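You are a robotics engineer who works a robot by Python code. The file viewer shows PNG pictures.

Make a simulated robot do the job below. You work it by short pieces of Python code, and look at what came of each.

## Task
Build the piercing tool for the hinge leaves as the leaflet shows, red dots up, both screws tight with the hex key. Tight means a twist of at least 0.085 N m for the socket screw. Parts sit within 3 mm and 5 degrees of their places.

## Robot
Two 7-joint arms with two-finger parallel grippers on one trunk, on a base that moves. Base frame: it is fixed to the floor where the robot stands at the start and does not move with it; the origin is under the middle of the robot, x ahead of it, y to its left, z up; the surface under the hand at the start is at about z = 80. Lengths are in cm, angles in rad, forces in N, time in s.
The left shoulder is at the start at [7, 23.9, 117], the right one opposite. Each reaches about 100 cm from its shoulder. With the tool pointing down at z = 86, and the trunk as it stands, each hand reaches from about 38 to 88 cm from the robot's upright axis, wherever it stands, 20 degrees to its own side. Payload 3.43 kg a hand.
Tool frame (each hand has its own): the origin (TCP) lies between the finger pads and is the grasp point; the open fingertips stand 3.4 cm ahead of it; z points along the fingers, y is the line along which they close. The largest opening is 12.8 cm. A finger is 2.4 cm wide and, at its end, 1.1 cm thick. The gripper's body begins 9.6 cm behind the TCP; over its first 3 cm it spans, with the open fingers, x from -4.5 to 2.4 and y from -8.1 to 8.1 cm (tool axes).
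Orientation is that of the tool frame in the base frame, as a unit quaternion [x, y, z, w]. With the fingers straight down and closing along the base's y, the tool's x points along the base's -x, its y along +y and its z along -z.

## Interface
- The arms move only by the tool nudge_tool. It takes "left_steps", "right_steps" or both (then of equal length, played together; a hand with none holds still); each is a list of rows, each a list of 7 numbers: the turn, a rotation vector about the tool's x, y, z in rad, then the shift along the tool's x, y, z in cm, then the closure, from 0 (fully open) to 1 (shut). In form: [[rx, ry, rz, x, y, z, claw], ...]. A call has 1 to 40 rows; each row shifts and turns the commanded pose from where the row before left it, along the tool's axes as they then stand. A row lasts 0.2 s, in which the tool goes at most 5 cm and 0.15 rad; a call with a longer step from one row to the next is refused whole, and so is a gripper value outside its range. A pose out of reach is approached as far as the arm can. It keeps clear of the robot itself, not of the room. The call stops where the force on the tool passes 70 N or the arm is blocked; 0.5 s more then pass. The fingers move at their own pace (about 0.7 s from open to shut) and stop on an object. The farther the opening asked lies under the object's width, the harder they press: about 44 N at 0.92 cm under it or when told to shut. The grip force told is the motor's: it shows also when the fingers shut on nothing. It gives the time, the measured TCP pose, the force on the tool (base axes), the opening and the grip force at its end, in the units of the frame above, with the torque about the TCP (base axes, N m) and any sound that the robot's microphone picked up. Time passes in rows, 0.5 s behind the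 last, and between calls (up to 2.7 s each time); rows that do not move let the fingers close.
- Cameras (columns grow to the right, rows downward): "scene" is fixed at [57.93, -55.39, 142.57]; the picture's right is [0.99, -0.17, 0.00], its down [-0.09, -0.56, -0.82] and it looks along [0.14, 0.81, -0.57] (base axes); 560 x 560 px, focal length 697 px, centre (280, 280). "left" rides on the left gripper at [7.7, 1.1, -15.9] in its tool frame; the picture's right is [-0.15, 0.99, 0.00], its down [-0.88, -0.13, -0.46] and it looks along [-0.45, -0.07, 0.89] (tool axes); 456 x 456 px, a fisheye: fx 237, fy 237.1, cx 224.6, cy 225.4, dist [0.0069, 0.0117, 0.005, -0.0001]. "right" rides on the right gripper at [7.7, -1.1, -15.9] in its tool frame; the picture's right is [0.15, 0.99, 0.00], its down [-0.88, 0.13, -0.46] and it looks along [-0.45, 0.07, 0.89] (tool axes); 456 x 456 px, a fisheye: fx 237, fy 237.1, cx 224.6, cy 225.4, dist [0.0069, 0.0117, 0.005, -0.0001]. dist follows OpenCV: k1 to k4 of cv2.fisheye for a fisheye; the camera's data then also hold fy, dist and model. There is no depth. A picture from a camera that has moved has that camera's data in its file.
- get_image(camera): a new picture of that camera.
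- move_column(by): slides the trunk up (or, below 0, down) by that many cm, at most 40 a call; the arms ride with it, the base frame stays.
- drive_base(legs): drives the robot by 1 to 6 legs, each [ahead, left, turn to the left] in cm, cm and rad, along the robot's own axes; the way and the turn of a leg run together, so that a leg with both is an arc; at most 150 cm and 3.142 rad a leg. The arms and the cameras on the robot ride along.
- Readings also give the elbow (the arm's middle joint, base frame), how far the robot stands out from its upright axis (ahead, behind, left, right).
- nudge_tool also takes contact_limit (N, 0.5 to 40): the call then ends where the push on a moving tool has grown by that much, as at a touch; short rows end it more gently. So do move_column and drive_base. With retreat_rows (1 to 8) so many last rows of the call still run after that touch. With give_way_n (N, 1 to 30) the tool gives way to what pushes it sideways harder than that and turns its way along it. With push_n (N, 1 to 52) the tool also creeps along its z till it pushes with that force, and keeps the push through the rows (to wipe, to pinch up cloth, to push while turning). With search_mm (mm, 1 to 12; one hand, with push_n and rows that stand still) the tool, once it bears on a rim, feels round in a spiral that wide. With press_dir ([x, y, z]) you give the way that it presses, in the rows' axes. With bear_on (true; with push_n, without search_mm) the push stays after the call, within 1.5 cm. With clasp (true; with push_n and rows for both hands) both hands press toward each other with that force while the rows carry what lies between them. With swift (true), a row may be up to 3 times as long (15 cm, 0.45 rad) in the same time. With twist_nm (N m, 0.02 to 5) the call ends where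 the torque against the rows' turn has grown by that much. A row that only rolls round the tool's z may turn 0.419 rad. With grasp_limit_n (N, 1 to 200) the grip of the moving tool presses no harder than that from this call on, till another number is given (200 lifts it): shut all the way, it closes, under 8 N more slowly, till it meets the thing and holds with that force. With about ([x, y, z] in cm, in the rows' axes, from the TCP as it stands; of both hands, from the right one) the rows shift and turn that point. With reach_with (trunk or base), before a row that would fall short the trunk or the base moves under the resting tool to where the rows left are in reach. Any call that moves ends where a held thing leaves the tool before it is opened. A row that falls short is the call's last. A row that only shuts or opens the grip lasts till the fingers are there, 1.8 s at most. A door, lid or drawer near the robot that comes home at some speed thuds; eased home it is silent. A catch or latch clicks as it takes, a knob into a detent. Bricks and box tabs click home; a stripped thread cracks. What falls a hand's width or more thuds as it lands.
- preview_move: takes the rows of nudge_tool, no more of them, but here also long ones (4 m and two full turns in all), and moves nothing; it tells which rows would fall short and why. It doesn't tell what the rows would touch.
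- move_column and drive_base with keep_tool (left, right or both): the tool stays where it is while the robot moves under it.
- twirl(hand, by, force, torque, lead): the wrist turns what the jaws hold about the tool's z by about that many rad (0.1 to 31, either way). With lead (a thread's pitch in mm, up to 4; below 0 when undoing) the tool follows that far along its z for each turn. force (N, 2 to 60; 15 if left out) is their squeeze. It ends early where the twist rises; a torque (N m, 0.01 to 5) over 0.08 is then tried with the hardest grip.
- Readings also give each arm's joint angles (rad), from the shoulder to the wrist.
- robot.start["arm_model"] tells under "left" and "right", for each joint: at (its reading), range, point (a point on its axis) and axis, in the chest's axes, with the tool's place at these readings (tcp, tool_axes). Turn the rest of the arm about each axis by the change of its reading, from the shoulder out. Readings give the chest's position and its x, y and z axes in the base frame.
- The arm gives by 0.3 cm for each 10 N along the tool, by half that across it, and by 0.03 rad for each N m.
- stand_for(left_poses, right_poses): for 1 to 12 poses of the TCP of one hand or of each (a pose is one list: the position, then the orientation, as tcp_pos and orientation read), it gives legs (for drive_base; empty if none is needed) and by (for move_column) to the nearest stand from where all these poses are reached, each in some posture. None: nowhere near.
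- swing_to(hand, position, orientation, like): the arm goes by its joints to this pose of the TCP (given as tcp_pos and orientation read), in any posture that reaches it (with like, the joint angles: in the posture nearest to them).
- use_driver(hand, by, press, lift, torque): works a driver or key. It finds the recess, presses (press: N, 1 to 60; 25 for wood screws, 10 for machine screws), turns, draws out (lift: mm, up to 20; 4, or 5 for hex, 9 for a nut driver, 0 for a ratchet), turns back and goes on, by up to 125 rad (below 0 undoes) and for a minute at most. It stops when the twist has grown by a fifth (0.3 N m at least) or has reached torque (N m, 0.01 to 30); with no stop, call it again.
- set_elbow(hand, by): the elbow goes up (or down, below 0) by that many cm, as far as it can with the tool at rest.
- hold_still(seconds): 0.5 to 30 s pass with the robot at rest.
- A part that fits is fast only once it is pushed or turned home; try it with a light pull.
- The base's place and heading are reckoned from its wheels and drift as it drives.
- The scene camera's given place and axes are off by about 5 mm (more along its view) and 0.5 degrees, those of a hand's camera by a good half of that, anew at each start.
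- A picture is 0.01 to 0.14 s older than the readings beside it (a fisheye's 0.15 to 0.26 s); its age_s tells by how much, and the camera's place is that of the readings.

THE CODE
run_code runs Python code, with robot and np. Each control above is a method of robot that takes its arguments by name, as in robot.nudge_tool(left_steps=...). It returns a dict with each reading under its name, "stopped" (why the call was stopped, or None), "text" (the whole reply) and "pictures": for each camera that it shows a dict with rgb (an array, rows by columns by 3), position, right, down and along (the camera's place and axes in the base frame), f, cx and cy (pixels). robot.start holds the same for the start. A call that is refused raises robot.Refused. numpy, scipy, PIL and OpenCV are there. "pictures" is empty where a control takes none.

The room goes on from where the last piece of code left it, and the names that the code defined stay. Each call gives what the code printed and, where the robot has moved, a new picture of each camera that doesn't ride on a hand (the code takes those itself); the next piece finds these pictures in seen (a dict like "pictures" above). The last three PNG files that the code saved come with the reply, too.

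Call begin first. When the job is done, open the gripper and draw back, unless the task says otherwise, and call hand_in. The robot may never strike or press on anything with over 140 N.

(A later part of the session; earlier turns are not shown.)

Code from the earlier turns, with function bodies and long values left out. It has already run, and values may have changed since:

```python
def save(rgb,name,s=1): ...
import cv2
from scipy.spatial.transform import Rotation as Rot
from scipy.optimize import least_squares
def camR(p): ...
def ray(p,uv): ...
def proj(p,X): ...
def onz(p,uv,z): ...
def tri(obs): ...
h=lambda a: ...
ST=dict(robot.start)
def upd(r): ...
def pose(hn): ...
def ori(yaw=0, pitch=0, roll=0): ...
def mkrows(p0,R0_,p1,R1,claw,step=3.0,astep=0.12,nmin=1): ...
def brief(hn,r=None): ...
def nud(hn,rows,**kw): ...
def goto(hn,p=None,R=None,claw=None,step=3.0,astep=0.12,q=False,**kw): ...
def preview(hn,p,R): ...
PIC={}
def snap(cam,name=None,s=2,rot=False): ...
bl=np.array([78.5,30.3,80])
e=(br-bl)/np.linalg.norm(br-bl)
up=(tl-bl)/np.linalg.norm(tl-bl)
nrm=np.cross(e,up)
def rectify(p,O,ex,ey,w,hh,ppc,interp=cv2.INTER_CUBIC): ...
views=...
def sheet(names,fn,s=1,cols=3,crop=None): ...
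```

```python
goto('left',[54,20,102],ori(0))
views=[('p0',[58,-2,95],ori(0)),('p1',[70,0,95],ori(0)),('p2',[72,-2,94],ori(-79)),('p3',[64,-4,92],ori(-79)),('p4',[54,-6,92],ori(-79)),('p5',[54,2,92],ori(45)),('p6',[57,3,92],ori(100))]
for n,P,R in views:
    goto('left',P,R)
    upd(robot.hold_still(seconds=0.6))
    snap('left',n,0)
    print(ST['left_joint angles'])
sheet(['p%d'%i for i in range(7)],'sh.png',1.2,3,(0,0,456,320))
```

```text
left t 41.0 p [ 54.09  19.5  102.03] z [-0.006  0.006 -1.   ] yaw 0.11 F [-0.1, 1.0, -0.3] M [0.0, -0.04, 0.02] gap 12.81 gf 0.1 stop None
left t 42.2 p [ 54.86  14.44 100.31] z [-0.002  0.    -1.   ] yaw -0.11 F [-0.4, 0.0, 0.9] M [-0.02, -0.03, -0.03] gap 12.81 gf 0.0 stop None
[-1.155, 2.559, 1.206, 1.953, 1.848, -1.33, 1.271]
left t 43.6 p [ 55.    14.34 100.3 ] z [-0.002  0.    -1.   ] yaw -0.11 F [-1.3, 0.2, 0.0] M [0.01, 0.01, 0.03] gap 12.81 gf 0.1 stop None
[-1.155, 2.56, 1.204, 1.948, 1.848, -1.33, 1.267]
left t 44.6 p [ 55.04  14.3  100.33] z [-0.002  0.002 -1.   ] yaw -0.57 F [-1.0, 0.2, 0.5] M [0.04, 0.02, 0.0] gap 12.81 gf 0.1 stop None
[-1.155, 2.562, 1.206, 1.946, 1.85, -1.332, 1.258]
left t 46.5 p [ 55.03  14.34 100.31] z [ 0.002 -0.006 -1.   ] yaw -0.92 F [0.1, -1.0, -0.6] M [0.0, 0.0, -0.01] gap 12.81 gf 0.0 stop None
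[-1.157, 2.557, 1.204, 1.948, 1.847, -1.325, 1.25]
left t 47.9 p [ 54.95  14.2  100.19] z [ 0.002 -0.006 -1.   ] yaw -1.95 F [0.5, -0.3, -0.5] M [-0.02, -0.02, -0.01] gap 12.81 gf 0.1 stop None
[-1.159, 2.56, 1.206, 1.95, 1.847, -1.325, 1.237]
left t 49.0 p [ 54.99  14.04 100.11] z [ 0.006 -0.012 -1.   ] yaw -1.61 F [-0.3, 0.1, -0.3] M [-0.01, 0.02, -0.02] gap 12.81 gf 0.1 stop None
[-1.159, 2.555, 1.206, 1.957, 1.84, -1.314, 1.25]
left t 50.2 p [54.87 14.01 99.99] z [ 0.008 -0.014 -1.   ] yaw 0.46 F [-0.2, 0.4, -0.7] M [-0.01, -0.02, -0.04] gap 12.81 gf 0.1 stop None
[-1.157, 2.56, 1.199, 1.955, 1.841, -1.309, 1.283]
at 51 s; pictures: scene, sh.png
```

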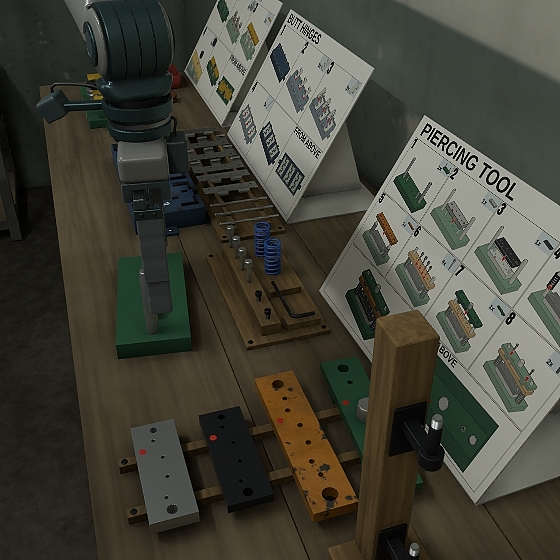

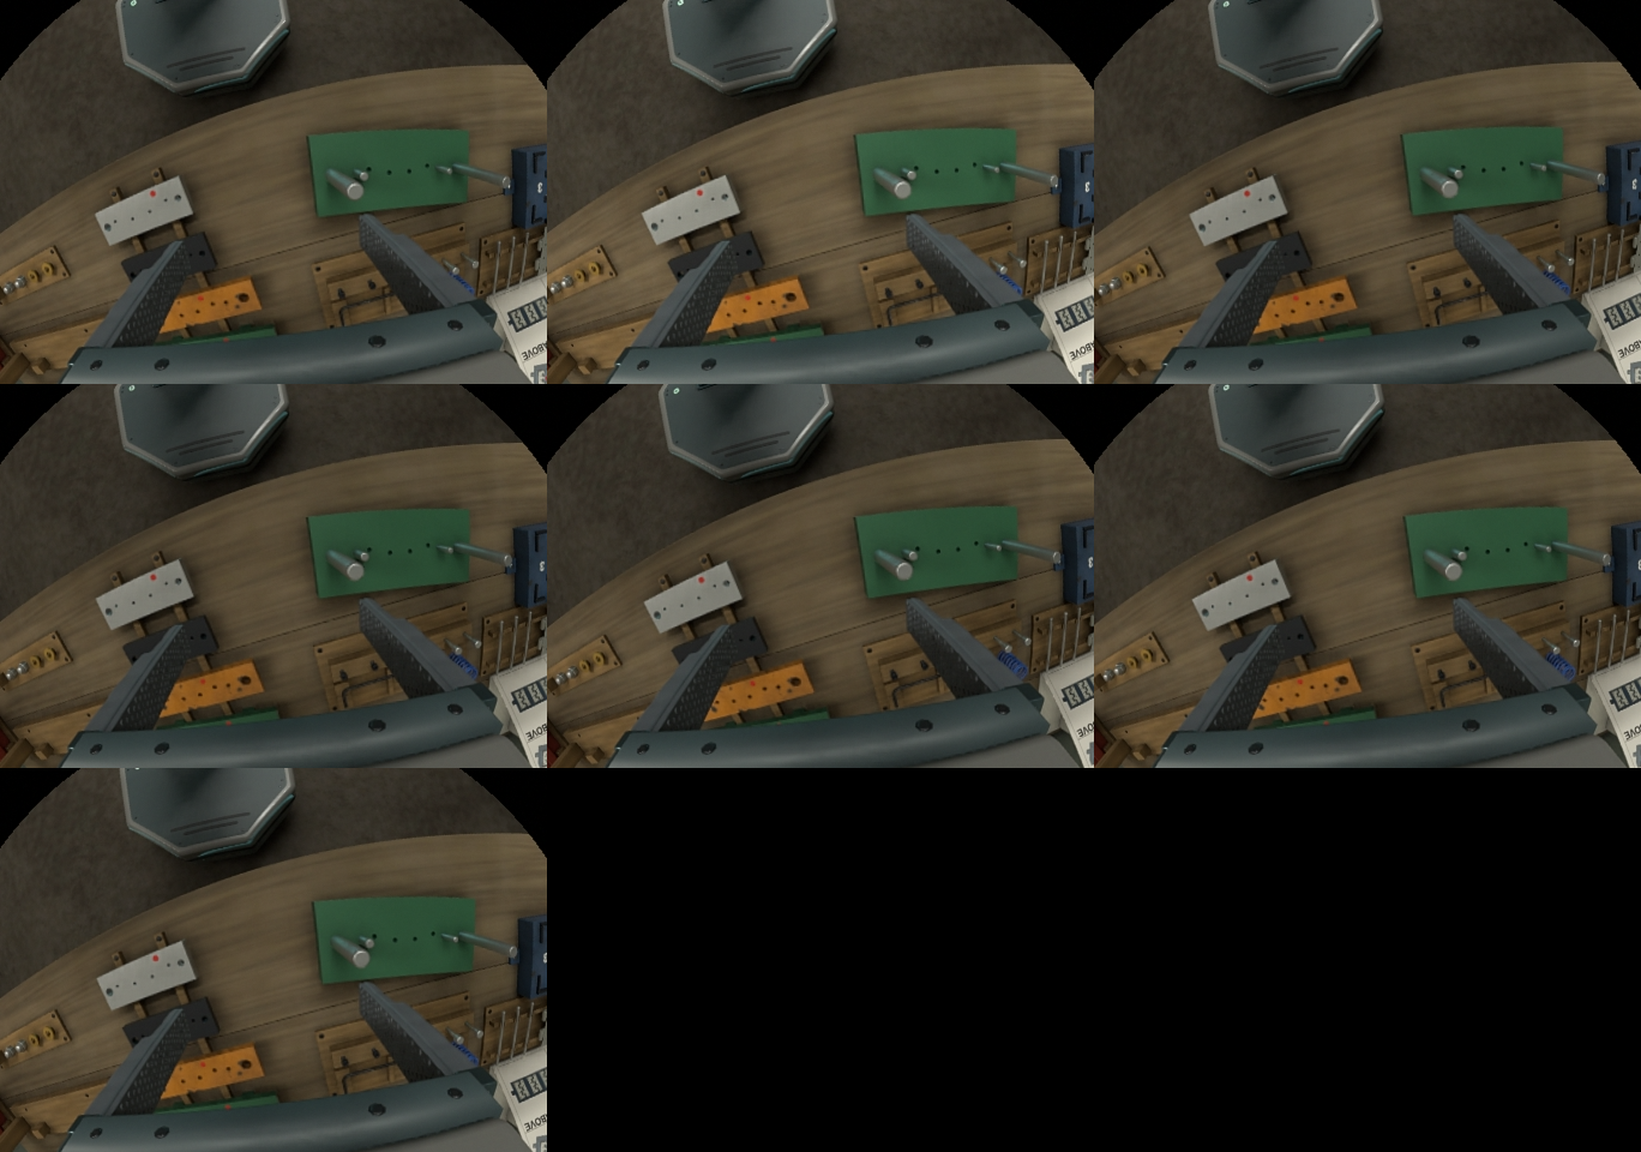

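```python
preview('left',[58,-2,95],ori(0))
AM=robot.start['arm_model']
def fk(hn,q,chest=None):
    m=AM[hn]; T=np.eye(4); pts=[]
    for i in range(7):
        a=np.array(m['axis'][i]);a=a/np.linalg.norm(a);p=np.array(m['point'][i])
        pts.append(T[:3,:3]@p+T[:3,3])
        Ri=Rot.from_rotvec(a*(q[i]-m['at'][i])).as_matrix()
        Ti=np.eye(4);Ti[:3,:3]=Ri;Ti[:3,3]=p-Ri@p; T=T@Ti
    C=np.array(ST['chest axes']).T; c=np.array(ST['chest position'] if chest is None else chest)
    P=C@(T[:3,:3]@np.array(m['tcp'])+T[:3,3])+c
    Rm=C@T[:3,:3]@np.array(m['tool_axes']).T
    return P,Rot.from_matrix(Rm),np.array(pts)@C.T+c
print(fk('left',ST['left_joint angles'])[0],ST['left_tcp_pos'])
def ik(hn,P,R,q0,chest=None,w=0.05):
    rg=np.array(AM[hn]['range']); q0=np.clip(q0,rg[:,0]+.02,rg[:,1]-.02)
    def f(q):
        p,r,_=fk(hn,q,chest); return np.r_[p-P,(r*R.inv()).as_rotvec()*30,w*(q-q0)]
    s=least_squares(f,q0,bounds=(rg[:,0]+.01,rg[:,1]-.01)); 
    return s.x,np.linalg.norm(s.fun[:6]),np.min(np.minimum(s.x-rg[:,0],rg[:,1]-s.x))
for P in [[53,-3,84],[77,1,84],[53,30.6,86],[53,30.6,97],[68,38,88]]:
    for dz in [0,12]:
        ch=np.array(ST['chest position'])+[0,0,dz]
        q,er,mg=ik('left',np.array(P,float),ori(-85),[1.5,0.4,1.3,1.4,1.3,-1.5,0],ch)
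        print(P,dz,q,round(er,2),round(mg,2),fk('left',q,ch)[2][3])
```

```text
left hand would fall short: row 1, 2, 3, 4, 5, 6 (row 1: joint 1, 2 at its end (1 is at the shoulder); short by 2.7 cm and 0.0 rad; another posture of the arm reaches the last pose; with reach_with the robot looks for a place from which the rows are in reach)
[ 54.557  13.917 100.22 ] [54.86, 14.01, 99.99]
[53, -3, 84] 0 [ 0.997  0.144 -1.091  1.765  1.034 -1.997 -0.123] 0.0 0.01 [43.713 27.072 95.204]
[53, -3, 84] 12 [ 0.664  0.051 -0.901  1.636  0.59  -1.982 -0.454] 0.0 0.02 [34.992 23.45  96.628]
[77, 1, 84] 0 [ 1.147 -0.193 -0.433  0.69   0.329 -1.809 -1.047] 0.0 0.2 [ 46.248  14.201 102.667]
[77, 1, 84] 12 [ 1.161 -0.285 -0.17   0.246  0.048 -1.423 -1.163] 0.0 0.12 [ 45.798  11.2   115.778]
[53, 30.6, 86] 0 [ 0.787  0.795 -0.689  2.009  1.177 -1.997 -0.595] 0.0 0.01 [31.018 52.913 96.824]
[53, 30.6, 86] 12 [ 0.454  0.591 -0.439  1.895  0.781 -1.995 -0.886] 0.0 0.01 [25.555 46.522 97.873]
[53, 30.6, 97] 0 [ 1.14   0.883 -0.877  2.025  1.471 -1.997 -0.457] 0.0 0.01 [ 34.276  55.26  106.978]
[53, 30.6, 97] 12 [ 0.757  0.783 -0.671  2.003  1.148 -1.997 -0.612] 0.0 0.01 [ 30.631  52.571 107.904]
[68, 38, 88] 0 [ 0.973  0.632 -0.596  1.402  0.951 -1.997 -1.091] 0.0 0.01 [37.938 47.589 99.412]
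[68, 38, 88] 12 [ 0.757  0.487 -0.384  1.298  0.651 -1.894 -1.278] 0.0 0.11 [ 35.537  42.758 103.369]
at 51 s; pictures: scene
```

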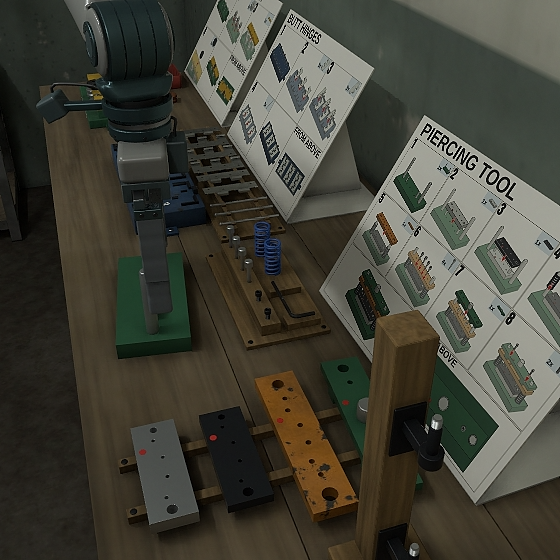

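```python
_goto=goto
def goto(hn,p=None,R=None,claw=None,chk=True,**kw):
    r=_goto(hn,p,R,claw,**kw)
    if chk and 'contact_limit' not in kw:
        p1,R1=pose(hn)
        if r['stopped'] or (p is not None and np.linalg.norm(p1-np.array(p))>1.0) or (R is not None and (R1.inv()*R).magnitude()>0.05):
            print(r['text']); raise RuntimeError('fell short')
    return r
goto('left',[54,22,104],ori(0))
goto('left',[52,42,116],ori(0))
q=np.array(ST['left_joint angles']);print(q)
q0=np.array([q[0]+np.pi,np.pi-q[1],q[2]-np.pi,*q[3:]])
q1,er,mg=ik('left',np.array([52,42,116.]),ori(0),q0); print(q1,er,mg)
r=upd(robot.swing_to(hand='left',position=[52,42,116],orientation=list(ori(0).as_quat()),like=[float(x) for x in q1]));print(r['text'])
```

```text
left t 52.1 p [ 54.11  21.85 103.91] z [-0.002 -0.004 -1.   ] yaw -0.11 F [-0.3, -1.1, -0.1] M [0.01, -0.01, 0.0] gap 12.81 gf 0.1 stop None
left t 54.9 p [ 51.9   41.89 116.23] z [ 0.     0.002 -1.   ] yaw -0.11 F [1.3, 0.4, -0.5] M [-0.02, 0.0, 0.02] gap 12.81 gf 0.1 stop None
[-0.716  2.08   1.045  1.798  1.998 -1.719  0.66 ]
[ 2.412  1.055 -2.1    1.779  1.995 -1.713  0.647] 3.6803144511811513e-06 0.29408150345683226
t: 63.8
left_tcp_pos: [51.97, 42.07, 115.99]
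left_orientation: [0.002, 1.0, 0.0, -0.001]
left_wrist_force: [0.2, -0.4, -0.6]
left_moment: [-0.02, 0.0, -0.04]
left_finger_gap: 12.81
left_gripper_force: 0.2
left_joint angles: [2.358, 1.077, -2.011, 1.799, 1.974, -1.752, 0.674]
left_elbow: [24.28, 60.32, 132.3]
right_tcp_pos: [41.76, -35.71, 111.87]
right_orientation: [-0.001, 1.0, 0.001, 0.0]
right_wrist_force: [0.2, 0.0, -0.6]
right_moment: [0.02, -0.04, 0.02]
right_finger_gap: 12.75
right_gripper_force: 0.0
right_joint angles: [2.035, 1.201, -1.532, 2.217, -1.145, 1.833, -2.066]
right_elbow: [23.58, -62.68, 125.54]
trunk travel left (down, up): [-65.0, 29.0]
robot x, y, heading: [-0.01, 0.01, 0.003]
stands out: [57.5, 29.9, 68.5, 70.0]
chest position: [0.45, -0.01, 117.12]
chest axes: [[1.0, 0.0, -0.003], [0.0, 1.0, 0.0], [0.003, 0.0, 1.0]]
at 64 s; pictures: scene
```

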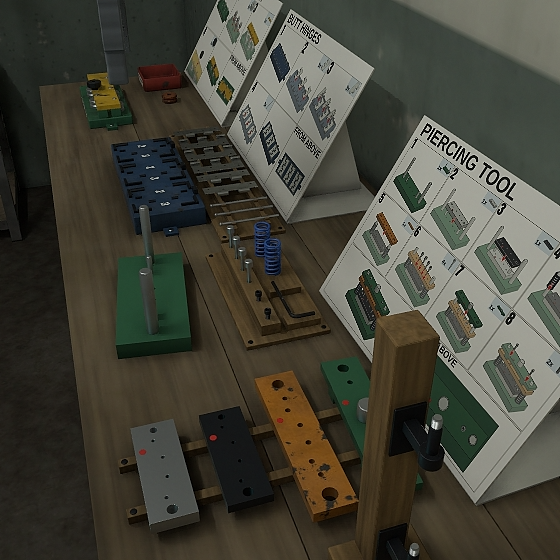

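```python
goto('left',[54,15,104],ori(0))
views=[('p0',[58,-2,95],ori(0)),('p1',[70,0,95],ori(0)),('p2',[72,-2,94],ori(-79)),('p3',[64,-4,92],ori(-79)),('p4',[54,-6,92],ori(-79)),('p5',[54,2,92],ori(45)),('p6',[57,3,92],ori(80))]
for n,P,R in views:
    goto('left',P,R)
    upd(robot.hold_still(seconds=0.6))
    snap('left',n,0)
    print(ST['left_joint angles'],ST['left_elbow'])
sheet(['p%d'%i for i in range(7)],'sh.png',1.2,3,(0,0,456,320))
```

```text
left t 66.4 p [ 54.05  14.6  104.22] z [ 0.004 -0.002 -1.   ] yaw 0.23 F [-0.6, -0.4, 1.7] M [0.01, 0.01, 0.03] gap 12.81 gf 0.0 stop None
left t 69.2 p [58.31 -1.48 94.62] z [-0.006  0.008 -1.   ] yaw -0.12 F [-0.2, -0.4, 0.0] M [-0.01, -0.01, 0.01] gap 12.81 gf 0.0 stop None
[1.901, 0.185, -1.988, 1.655, 1.885, -1.215, 1.342] [47.85, 29.19, 129.47]
left t 71.1 p [69.86  0.21 94.91] z [-0.004 -0.002 -1.   ] yaw -0.23 F [0.6, 0.5, 0.4] M [-0.02, 0.0, 0.01] gap 12.81 gf 0.1 stop None
[1.812, 0.127, -1.969, 1.22, 1.929, -1.316, 0.997] [48.74, 26.46, 125.63]
left t 74.6 p [71.89 -2.56 94.2 ] z [ 0.006 -0.005 -1.   ] yaw -78.88 F [0.2, -0.3, 0.2] M [0.01, -0.03, -0.01] gap 12.81 gf 0.0 stop None
[1.712, 0.061, -1.841, 1.061, 1.819, -1.405, -0.414] [49.38, 23.37, 122.49]
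left t 76.4 p [64.03 -3.81 91.91] z [-0.001 -0.002 -1.   ] yaw -79.13 F [0.0, 0.3, 0.8] M [0.03, -0.01, 0.04] gap 12.81 gf 0.1 stop None
[1.751, 0.124, -1.887, 1.398, 1.805, -1.316, -0.166] [49.33, 25.95, 123.7]
left t 78.4 p [54.1  -6.13 91.83] z [ 0.006  0.001 -1.   ] yaw -78.72 F [0.6, -0.2, 0.4] M [-0.01, 0.01, -0.04] gap 12.81 gf 0.1 stop None
[1.789, 0.122, -1.885, 1.719, 1.745, -1.258, 0.162] [49.19, 26.25, 125.69]
left t 83.1 p [53.9   2.   92.27] z [-0.002  0.004 -1.   ] yaw 44.92 F [-0.1, 0.2, -0.1] M [0.0, 0.0, 0.03] gap 12.81 gf 0.0 stop None
[1.944, 0.248, -2.084, 1.864, 1.831, -1.087, 2.239] [47.27, 31.6, 131.25]
left t 85.6 p [56.96  3.04 92.04] z [ 0.  0. -1.] yaw 80.27 F [-0.4, 0.7, 0.2] M [0.0, 0.0, -0.01] gap 12.81 gf 0.0 stop None
[1.967, 0.239, -2.15, 1.782, 1.89, -1.047, 2.744] [46.8, 31.47, 131.82]
at 86 s; pictures: scene, sh.png
```

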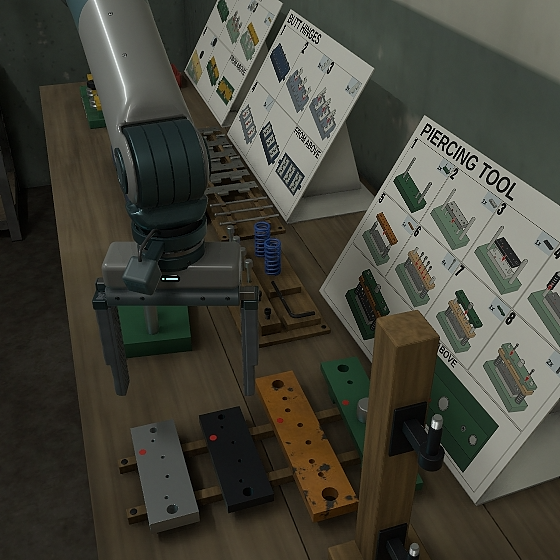

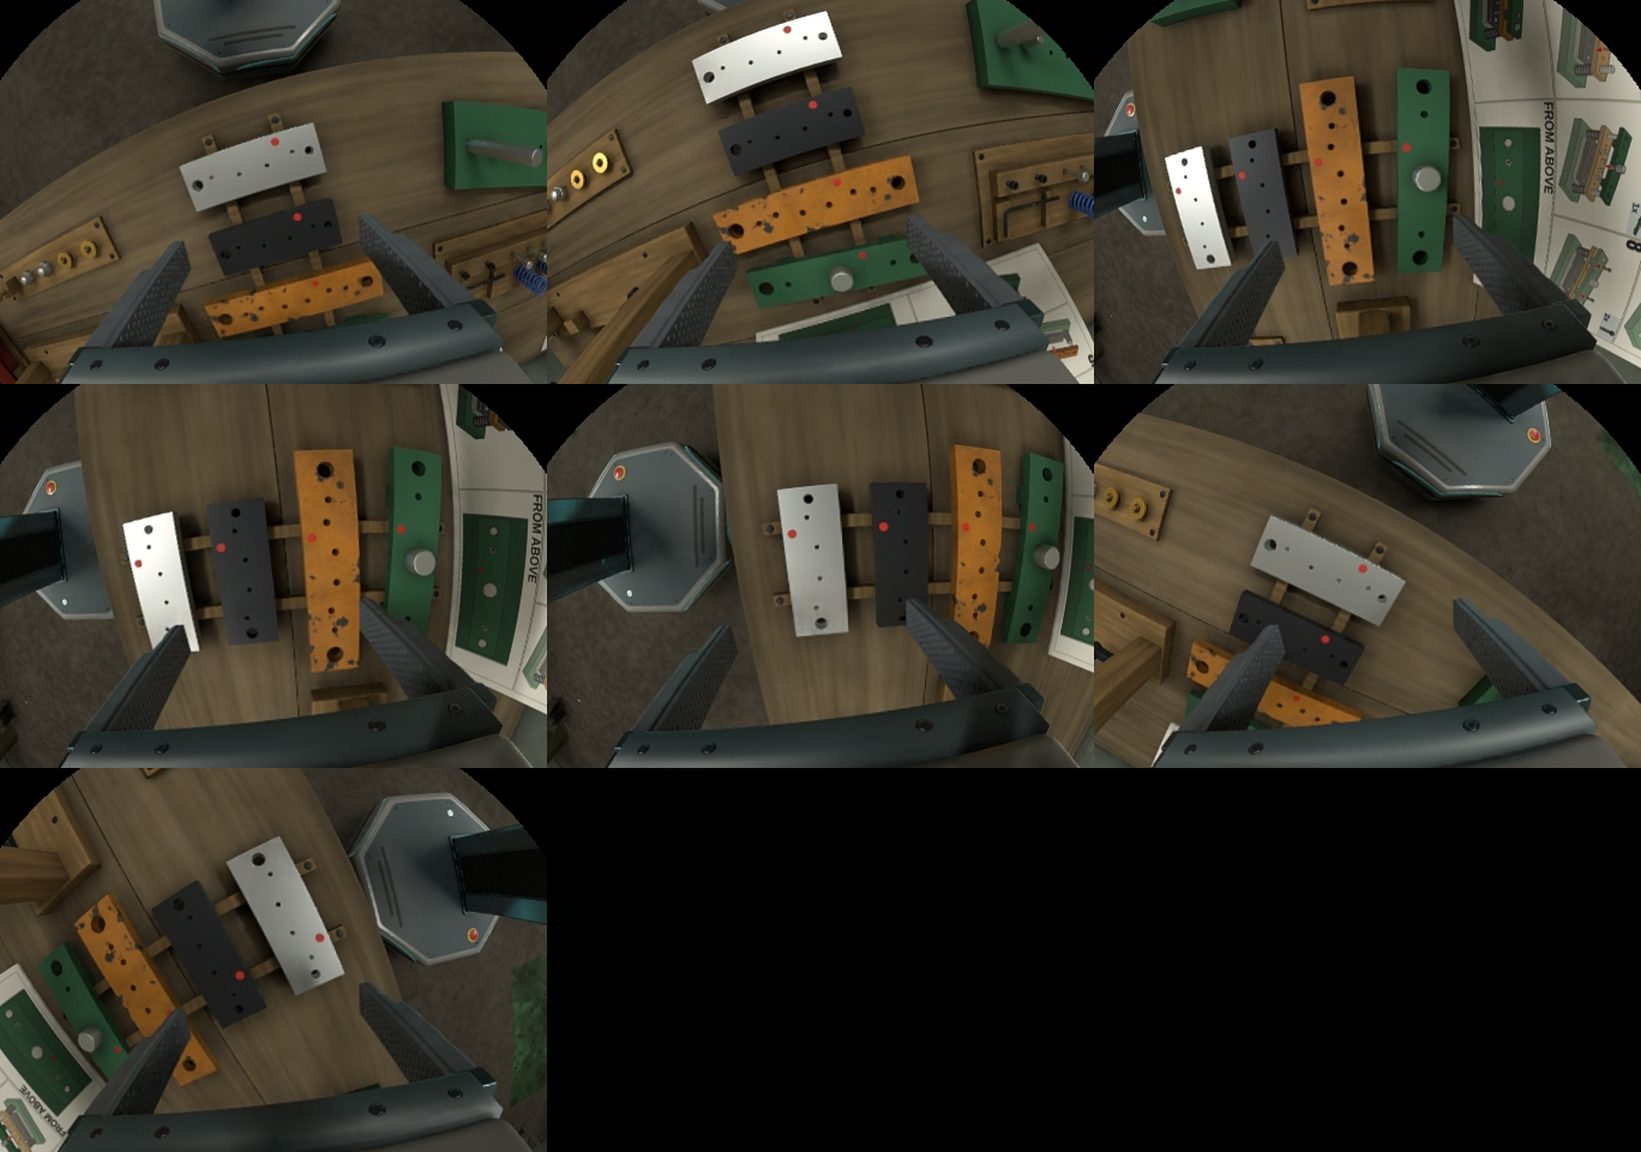

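```python
from scipy import ndimage as ndi
def patch(p,X,half,ppc=40):
    # top view: image right = -y, image down = -x
    O=np.array([X[0]+half,X[1]+half,X[2]])
    n=int(2*half*ppc)+1
    return rectify(p,O,[0,-1,0],[-1,0,0],(n+.5)/ppc,(n+.5)/ppc,ppc),O
def chan(im,kind):
    im=im.astype(np.float32)
    if kind=='red': return im[...,0]-im[...,1]*.5-im[...,2]*.5
    g=im.mean(-1)
    if kind=='darkg': return -im[...,1]
    if kind=='darkr': return -im[...,0]
    if kind=='brightb': return im[...,2]
    return -g if kind=='dark' else g
def findc(p,X,r,kind,srch=0.6,ppc=40):
    half=r*1.6+0.15+srch
    im,O=patch(p,X,half,ppc); g=chan(im,kind)
    ro=r*1.3+0.15
    n=int(ro*ppc); yy,xx=np.mgrid[-n:n+1,-n:n+1]/ppc; rr=np.hypot(xx,yy)
    T=(1/(1+np.exp((rr-r)/0.04))).astype(np.float32); M=(rr<=ro).astype(np.float32)
    c=cv2.matchTemplate(g,T,cv2.TM_CCOEFF_NORMED,mask=M); c=np.nan_to_num(c,nan=-1,posinf=-1,neginf=-1)
    i,j=np.unravel_index(c.argmax(),c.shape); sc=c[i,j]; di=dj=0
    if 0<i<c.shape[0]-1 and 0<j<c.shape[1]-1:
        di=.5*(c[i-1,j]-c[i+1,j])/(c[i-1,j]-2*sc+c[i+1,j]); dj=.5*(c[i,j-1]-c[i,j+1])/(c[i,j-1]-2*sc+c[i,j+1])
    else: sc=0
    Y=O+np.array([-(i+di+n)/ppc,-(j+dj+n)/ppc,0])
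    return Y,float(sc)
g25=lambda a:((a[0]+.5)/2.5-.5,(a[1]+.5)/2.5-.5)
g12=lambda a,i:((a[0]+.5)/1.2-.5-456*(i%3),(a[1]+.5)/1.2-.5-320*(i//3))
B=[PIC['b%d'%i] for i in range(8)]
FT={}
for n,a,b,r,k in [('h1',(546,338),(291,497),.25,'darkg'),('h2',(563,381),(268,506),.25,'darkg'),('h3',(569,426),(241,510),.25,'darkg'),('h4',(566,468),(216,510),.25,'darkg'),('PL',(531,252),(362,486),.55,'brightb'),('PR',(587,615),(139,525),.65,'brightb'),('DL',(545,314),(310,496),.3,'brightb'),('DR',(575,508),(196,516),.4,'brightb'),('rk1',(693,197),(363,574),.3,'dark')]:
    X,res=tri([(B[0],g25(a)),(B[3],g12(b,3))]); print(n,X,res); FT[n]=[X,r,k]
for n,X in [('r1',[51.4,-.47,82.4]),('r2',[59.4,.75,82.0]),('r3',[67.43,1.95,82.2]),('r4',[75.8,3.67,82.2])]: FT[n]=[np.array(X),.4,'red']
def collect(names,FT,thr=0.85,srch=0.6):
    OB=[]
    for v in names:
        p=PIC[v]
        for n,(X,r,k) in FT.items():
            uv=proj(p,X)
            if not(5<uv[0]<p['rgb'].shape[1]-5 and 5<uv[1]<(285 if p.get('model') else 555)): continue
            if p.get('model') and np.linalg.norm(X-p['position'])>42: continue
            Y,sc=findc(p,X,r,k,srch)
            if sc>thr: OB.append((v,n,proj(p,Y),sc))
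    return OB
LV=['b%d'%i for i in range(8)]+['p%d'%i for i in range(7)]
OB=collect(LV,FT)
for n in FT:
    o=[(PIC[v],uv) for v,m,uv,sc in OB if m==n]
    if len(o)>1:
        X,res=tri(o); print(n,len(o),X,np.abs(res).max(1))
```

```text
h1 [52.493 35.086 81.639] [array([-1.8,  0.6]), array([0.7, 2. ])]
h2 [53.169 32.415 82.383] [array([-1.6,  0.5]), array([0.6, 1.8])]
h3 [53.104 29.415 81.767] [array([-1.6,  0.6]), array([0.7, 1.8])]
h4 [52.533 26.643 81.621] [array([-1.5,  0.6]), array([0.7, 1.7])]
PL [52.822 39.788 92.244] [array([-2.8,  0.9]), array([0.9, 3.1])]
PR [52.897 22.173 92.449] [array([-1.9,  0.9]), array([1.4, 2.3])]
DL [52.796 36.714 84.85 ] [array([-1.8,  0.6]), array([0.6, 2. ])]
DR [52.858 24.955 84.497] [array([-1.4,  0.5]), array([0.7, 1.6])]
rk1 [62.63  42.889 80.42 ] [array([-1.9,  0.2]), array([0.3, 1.9])]
h1 8 [52.454 35.016 81.835] [1.9 1.5 0.2 1.8 1.  1.5 1.5 0.6]
h2 8 [53.087 32.25  81.834] [1.8 1.5 0.2 1.8 1.  1.6 1.4 0.7]
h3 8 [53.1   29.38  81.844] [1.7 1.5 0.2 1.7 0.9 1.7 1.4 0.5]
h4 8 [52.511 26.608 81.861] [1.7 1.3 0.2 1.8 0.8 1.5 1.4 0.6]
PL 4 [52.753 39.865 92.003] [2.4 1.5 0.9 3.3]
PR 6 [52.752 21.775 91.867] [2.5 1.9 2.1 0.9 2.1 2.5]
DL 7 [52.656 36.636 84.676] [2.3 1.7 0.3 1.9 1.  1.6 1.7]
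DR 6 [52.708 24.938 84.714] [2.  1.4 1.8 0.7 1.7 1.8]
rk1 8 [62.704 42.883 80.092] [1.7 1.4 0.5 1.9 0.8 1.3 1.1 0.5]
r1 5 [51.087  0.07  82.297] [1.5 0.9 0.9 1.3 2.1]
r2 5 [59.194  1.289 81.914] [1.2 1.1 1.2 1.3 1.9]
r3 5 [67.086  2.494 82.838] [1.4 1.6 0.5 2.5 0.4]
r4 3 [75.392  4.061 82.559] [0.8 1.1 0.9]
at 86 s; pictures: none, as the robot has not moved
```

```python
CAL={'left':np.zeros(6),'right':np.zeros(6),'scene':np.zeros(6)}
RAW={}
def corr(p,c,d=None):
    q=dict(p); R=camR(p); pos=np.array(p['position'],float)+R@c[:3]; R=R@Rot.from_rotvec(c[3:]).as_matrix()
    if d is not None: pos=pos+d[:3]; R=Rot.from_rotvec(d[3:]).as_matrix()@R
    q['position']=pos; q['right'],q['down'],q['along']=R.T; return q
for v in LV: RAW[v]=dict(PIC[v],cam='left')
def BA(OB,FT,cams,pv=0.02,pr=0.0005,sig=0.2):
    fn=sorted({o[1] for o in OB}); fn=[n for n in fn if sum(o[1]==n for o in OB)>1]; OB=[o for o in OB if o[1] in fn]
    vn=sorted({o[0] for o in OB}); nc=6*len(cams); nf=3*len(fn)
    byv={v:([fn.index(o[1]) for o in OB if o[0]==v],np.array([o[2] for o in OB if o[0]==v])) for v in vn}
    def un(x):
        C=dict(CAL); C.update({c:x[6*i:6*i+6] for i,c in enumerate(cams)}); return C,x[nc:nc+nf].reshape(-1,3),x[nc+nf:].reshape(-1,6)
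    def f(x,det=False):
        C,P,D=un(x); res=[]
        for i,v in enumerate(vn):
            q=corr(RAW[v],C[RAW[v]['cam']],D[i]*(RAW[v]['cam']!='scene')); res.append((proj(q,P[byv[v][0]])-byv[v][1]).ravel()/sig)
        if det: return res
        for c in cams: res.append(C[c]/(np.array([.3]*3+[.006]*3)*(2 if c=='scene' else 1)))
        res.append((D/np.array([pv]*3+[pr]*3)).ravel())
        return np.concatenate(res)
    x0=np.r_[np.concatenate([CAL[c] for c in cams]) if cams else [],np.concatenate([FT[n][0] for n in fn]),np.zeros(6*len(vn))]
    s=least_squares(f,x0,loss='soft_l1',x_scale='jac'); C,P,D=un(s.x)
    sd=np.sqrt(np.diag(np.linalg.inv(s.jac.T@s.jac)))
    for i,c in enumerate(cams): CAL[c]=C[c].copy(); print(c,C[c][:3],np.degrees(C[c][3:]),'sd',sd[6*i:6*i+3],np.degrees(sd[6*i+3:6*i+6]))
    for i,n in enumerate(fn): FT[n][0]=P[i].copy(); print(n,P[i],sum(o[1]==n for o in OB))
    for i,(v,r) in enumerate(zip(vn,f(s.x,True))): print(v,len(r)//2,'rms %.2f'%(np.sqrt(np.mean(r**2))*sig),D[i][:3],np.degrees(D[i][3:]))
    for v in RAW: PIC[v]=corr(RAW[v],CAL[RAW[v]['cam']])
    return s
BA(OB,FT,['left']);
```

```text
left [-0.242  0.164  0.196] [-0.058  0.097  0.358] sd [0.035 0.07  0.114] [0.073 0.067 0.077]
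DL [52.823 36.485 85.224] 7
DR [52.821 25.039 85.284] 6
PL [52.809 39.601 92.176] 4
PR [52.849 21.944 92.272] 6
h1 [52.604 34.917 82.335] 8
h2 [53.213 32.2   82.332] 8
h3 [53.212 29.381 82.333] 8
h4 [52.621 26.661 82.342] 8
r1 [51.365  0.019 82.772] 5
r2 [59.296  1.169 82.429] 5
r3 [67.21   2.347 82.729] 5
r4 [75.551  4.065 82.479] 3
rk1 [62.714 42.601 80.624] 8
b0 9 rms 0.11 [-0.025 -0.016 -0.004] [-0.011  0.016  0.008]
b1 9 rms 0.08 [-0.022  0.015 -0.01 ] [ 0.012  0.018 -0.001]
b2 7 rms 0.07 [ 0.076 -0.011  0.003] [-0.016 -0.031  0.002]
b3 9 rms 0.09 [0.067 0.026 0.002] [ 0.016 -0.031 -0.015]
b4 8 rms 0.12 [-0.003 -0.005  0.028] [ 0.     0.001 -0.002]
b5 8 rms 0.10 [-0.008 -0.001  0.005] [0.001 0.014 0.019]
b6 10 rms 0.07 [ 0.003 -0.038 -0.01 ] [-0.137 -0.007  0.005]
b7 5 rms 0.08 [ 0.003  0.122 -0.002] [ 0.028 -0.001  0.01 ]
p0 3 rms 0.11 [ 0.034 -0.025  0.006] [-0.018 -0.028 -0.002]
p1 4 rms 0.12 [-0.041  0.067 -0.006] [ 0.024  0.031 -0.005]
p3 3 rms 0.05 [-0.003  0.003  0.003] [ 0.002  0.004 -0.004]
p5 3 rms 0.12 [-0.049 -0.057 -0.015] [-0.026  0.038 -0.001]
p6 3 rms 0.10 [0.054 0.013 0.009] [ 0.013 -0.035 -0.005]
at 86 s; pictures: none, as the robot has not moved
```

```python
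def top(p,x0,x1,y0,y1,z,ppc=40,grid=True,gain=1.0):
    # image right=-y, down=-x
    im=rectify(p,[x1,y1,z],[0,-1,0],[-1,0,0],y1-y0,x1-x0,ppc)
    im=np.clip(im.astype(float)*gain,0,255).astype(np.uint8)
    if grid:
        for y in range(int(np.ceil(y0)),int(y1)+1):
            u=int(round((y1-y)*ppc)); cv2.line(im,(u,0),(u,8),(255,255,0),1)
            if y%2==0 or ppc>55: cv2.putText(im,str(y),(u-8,22),0,.42,(255,255,0),1)
        for x in range(int(np.ceil(x0)),int(x1)+1):
            v=int(round((x1-x)*ppc)); cv2.line(im,(0,v),(8,v),(255,255,0),1)
            if x%2==0 or ppc>55: cv2.putText(im,str(x),(10,v+4),0,.42,(255,255,0),1)
    return im
save(np.vstack([top(PIC['p2'],64,83,-14,15,82.6,gain=1.3),top(PIC['p4'],48,65,-14,15,82.6,gain=1.3)]),'t1.png')
save(top(PIC['b1'],46,76,17,46,82.3,gain=1.4),'t2.png')
```

```text
at 86 s; pictures: t1.png, t2.png
```

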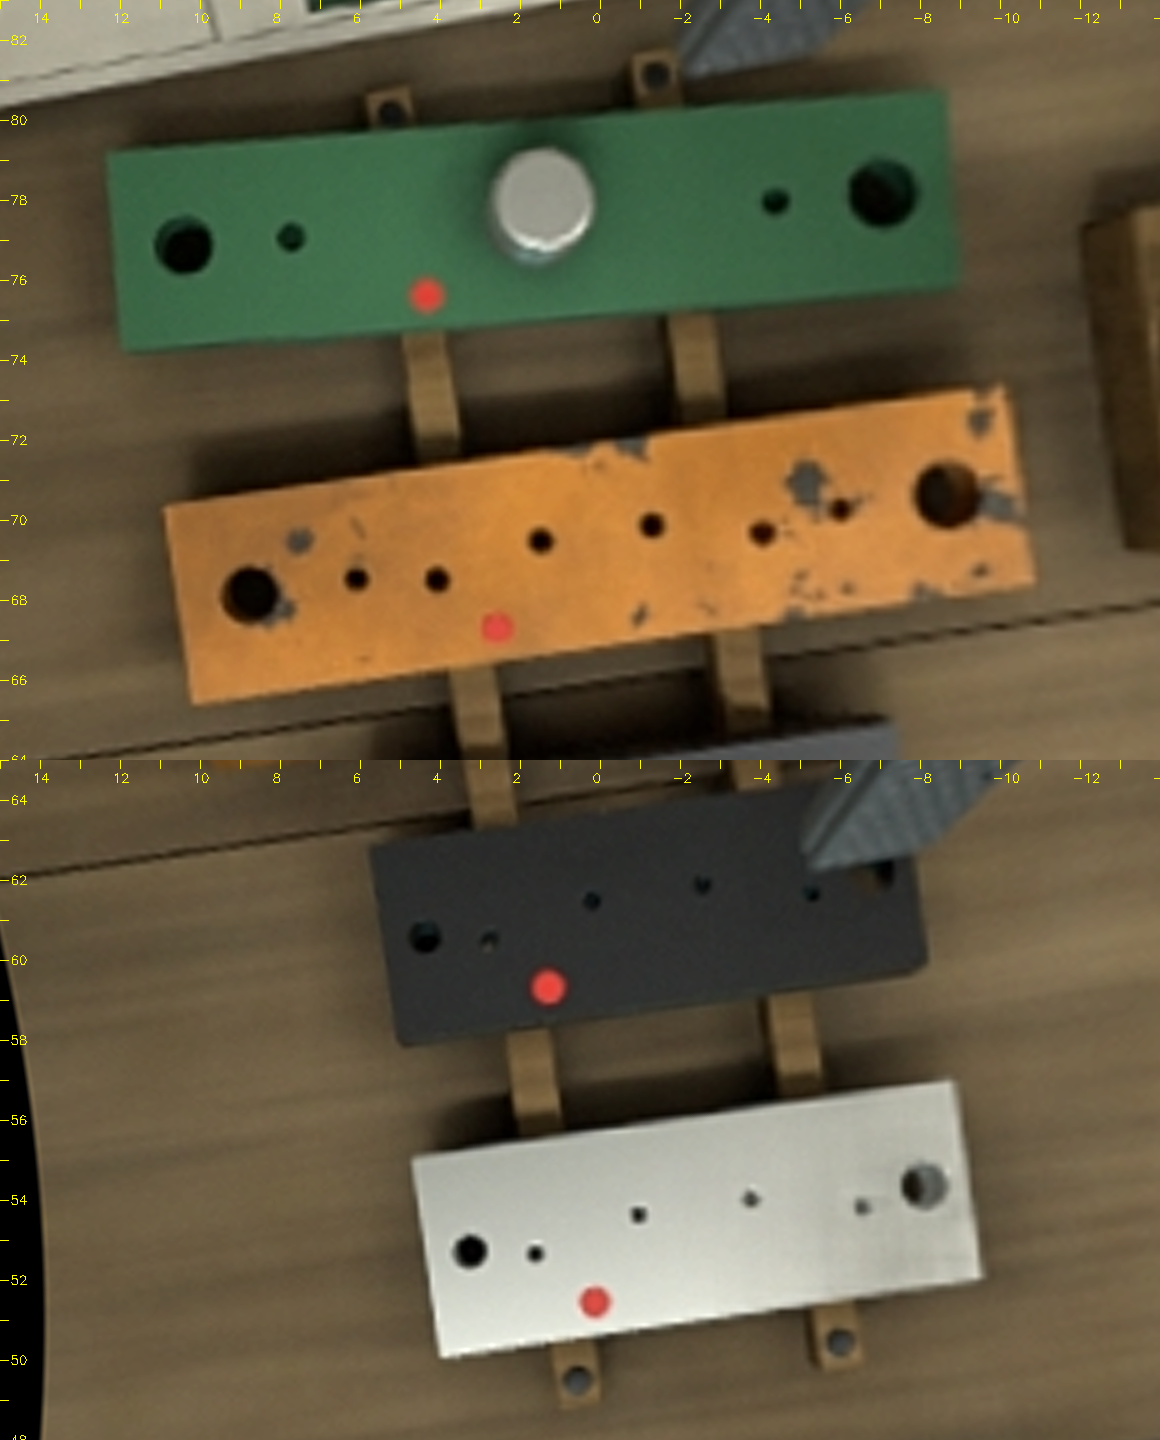

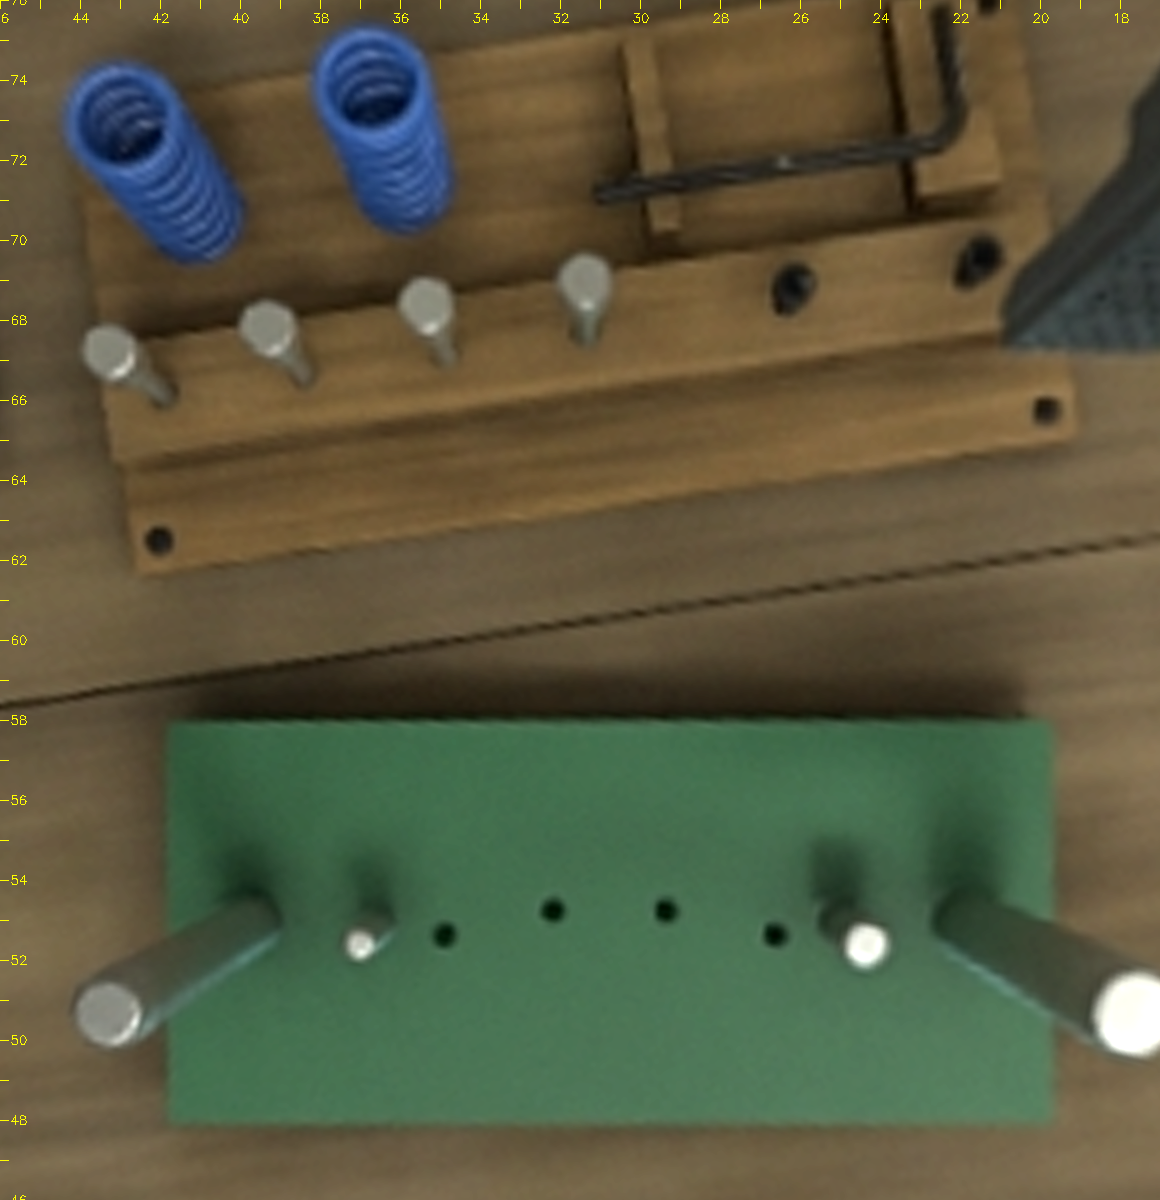

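```python
def fromtop(uv,x1,y1,z,ppc=40): return np.array([x1-uv[1]/ppc,y1-uv[0]/ppc,z])
def via(v,uv,x1,y1,z0,z,ppc=40): return onz(PIC[v],proj(PIC[v],fromtop(uv,x1,y1,z0,ppc)),z)
for n,uv,r,z,k in [('gL',(183,244),.7,82.5,'darkg'),('gR',(883,192),.83,82.5,'darkg'),('gsL',(291,238),.33,82.5,'darkg'),('gsR',(775,201),.33,82.5,'darkg'),('oL',(250,594),.7,82.7,'darkr'),('oR',(947,494),.82,82.7,'darkr'),('osL',(356,579),.27,82.7,'darkr'),('o1',(437,579),.3,82.7,'darkr'),('o2',(541,540),.3,82.7,'darkr'),('o3',(652,525),.3,82.7,'darkr'),('o4',(762,533),.3,82.7,'darkr')]:
    FT[n]=[via('p2',uv,83,15,82.6,z),r,k]
for n,uv,r,z,k in [('wL',(470,1251),.4,82.75,'dark'),('wR',(924,1185),.55,82.75,'dark'),('w1',(535,1253),.2,82.75,'dark'),('w2',(638,1214),.2,82.75,'dark'),('w3',(751,1199),.2,82.75,'dark'),('w4',(862,1207),.2,82.75,'dark'),('kL',(425,937),.4,82.4,'dark'),('kR',(877,872),.55,82.4,'dark')]:
    FT[n]=[via('p4',(uv[0],uv[1]-760),65,15,82.6,z),r,k]
FT['rk2']=[via('b1',(1046,410),76,46,82.3,80.6),.33,'dark']
for n,uv in [('u1',(110,350)),('u2',(268,326)),('u3',(426,303)),('u4',(584,279))]:
    FT[n]=[via('b1',uv,76,46,82.3,86),.55,'brightb']
goto('left',[56,10,104],ori(30))
goto('left',[52,52,108],ori(-30))
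goto('right',[48,-15,108],ori(0))
views=[('q0',[58,-2,95],ori(0)),('q1',[64,-3,92],ori(-79)),('q2',[58,0,92],ori(-135)),('q3',[56,5,93],ori(-180+1)),('q4',[55,27,99],ori(-180+1)),('q5',[57,26,99],ori(-90)),('q6',[62,31,99],ori(0)),('q7',[55,28,99],ori(0,25))]
for n,P,R in views:
    if n=='q4': goto('right',[56,8,100],R)
    goto('right',P,R)
    upd(robot.hold_still(seconds=0.6))
    RAW[n]=dict(snap('right',n,0),cam='right')
    print(ST['right_joint angles'],ST['right_elbow'])
sheet(['q%d'%i for i in range(8)],'sh.png',1.2,3,(0,0,456,320))
```

```text
left t 88.2 p [ 56.02  10.04 103.93] z [ 0.005 -0.009 -1.   ] yaw 30.13 F [0.4, 0.2, -0.1] M [-0.03, -0.02, 0.0] gap 12.81 gf 0.0 stop None
left t 92.4 p [ 52.14  52.11 108.41] z [-0.005  0.005 -1.   ] yaw -30.13 F [-0.6, 0.4, -1.0] M [0.01, 0.0, 0.0] gap 12.81 gf 0.0 stop None
right t 94.6 p [ 48.72 -14.88 107.74] z [-0.004  0.    -1.   ] yaw -0.46 F [0.0, -0.8, 0.4] M [0.01, -0.03, 0.01] gap 12.75 gf 0.1 stop None
right t 96.6 p [57.64 -2.07 95.18] z [-0.     0.002 -1.   ] yaw 0.11 F [-1.4, -0.1, 0.5] M [0.01, -0.02, 0.0] gap 12.75 gf 0.1 stop None
[1.721, 0.33, -1.719, 1.747, -1.452, 1.443, -1.744] [48.05, -34.76, 122.79]
right t 100.1 p [63.93 -3.14 91.92] z [-0.002  0.004 -1.   ] yaw -78.88 F [1.0, 0.2, 0.7] M [-0.01, -0.02, -0.05] gap 12.75 gf 0.0 stop None
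[1.691, 0.295, -1.785, 1.527, -1.449, 1.393, -0.557] [48.78, -33.46, 121.14]
right t 103.0 p [58.08  0.03 92.06] z [-0.    -0.004 -1.   ] yaw -135.08 F [0.5, 0.0, -0.5] M [0.01, 0.0, -0.01] gap 12.75 gf 0.0 stop None
[1.737, 0.26, -1.827, 1.693, -1.436, 1.344, 0.611] [48.78, -31.8, 123.14]
right t 105.5 p [56.    5.12 93.26] z [-0.004 -0.006 -1.   ] yaw -178.85 F [0.3, 0.2, 0.8] M [0.0, -0.02, -0.02] gap 12.75 gf 0.0 stop None
[1.78, 0.15, -1.845, 1.674, -1.384, 1.314, 1.449] [49.35, -27.4, 125.11]
right t 107.3 p [55.77  7.87 99.89] z [ 0.006  0.    -1.   ] yaw -179.08 F [-0.2, -0.1, 0.6] M [-0.01, -0.01, 0.04] gap 12.75 gf 0.0 stop None
right t 109.3 p [55.38 26.85 98.87] z [-0.004 -0.002 -1.   ] yaw -179.20 F [-0.6, 0.3, 0.5] M [0.02, -0.03, 0.01] gap 12.75 gf 0.1 stop None
[1.796, -0.361, -1.74, 1.035, -1.262, 1.466, 1.349] [45.06, -5.94, 125.57]
right t 113.0 p [56.82 26.08 99.08] z [-0.003  0.003 -1.   ] yaw -89.92 F [-0.2, 0.6, 0.0] M [0.0, 0.0, -0.04] gap 12.75 gf 0.0 stop None
[1.738, -0.346, -1.648, 1.004, -1.365, 1.539, -0.23] [45.57, -6.35, 123.15]
right t 114.9 p [58.49 27.35 99.13] z [ 0.004  0.002 -1.   ] yaw -64.42 F [-0.2, -1.0, 0.1] M [0.03, 0.0, -0.03] gap 12.75 gf 0.1 stop None
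t: 114.9
left_tcp_pos: [52.18, 51.99, 108.33]
left_orientation: [0.26, 0.966, 0.001, -0.003]
left_wrist_force: [-0.4, -0.9, 0.3]
left_moment: [0.02, 0.0, -0.01]
left_finger_gap: 12.81
left_gripper_force: 0.1
left_joint angles: [2.225, 1.25, -1.99, 1.742, 1.794, -1.745, -0.058]
left_elbow: [20.95, 63.55, 125.9]
right_tcp_pos: [58.49, 27.35, 99.13]
right_orientation: [0.533, 0.846, 0.002, 0.001]
right_wrist_force: [-0.2, -1.0, 0.1]
right_moment: [0.03, 0.0, -0.03]
right_finger_gap: 12.75
right_gripper_force: 0.1
right_joint angles: [1.709, -0.4, -1.604, 0.873, -1.424, 1.578, -0.749]
right_elbow: [44.77, -4.42, 121.66]
right hand out of reach, approached as far as the arm can: row 5 (row 5: joint 2 at its end (1 is at the shoulder); short by 0.4 cm and 0.087 rad)
right joints allow a turn about the tool's z of: [3.665, -2.094]
trunk travel left (down, up): [-65.0, 29.0]
robot x, y, heading: [-0.01, 0.01, 0.003]
stands out: [66.3, 29.9, 71.6, 31.4]
chest position: [0.47, 0.37, 116.77]
chest axes: [[1.0, 0.0, -0.0039], [0.0, 1.0, -0.0032], [0.0039, 0.0032, 1.0]]
Traceback (most recent call last):
  File "code15", line 17, in <module>
    goto('right',P,R)
    ~~~~^^^^^^^^^^^^^
  File "code10", line 8, in goto
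    print(r['text']); raise RuntimeError('fell short')
                      ^^^^^^^^^^^^^^^^^^^^^^^^^^^^^^^^
RuntimeError: fell short
at 115 s; pictures: scene
```

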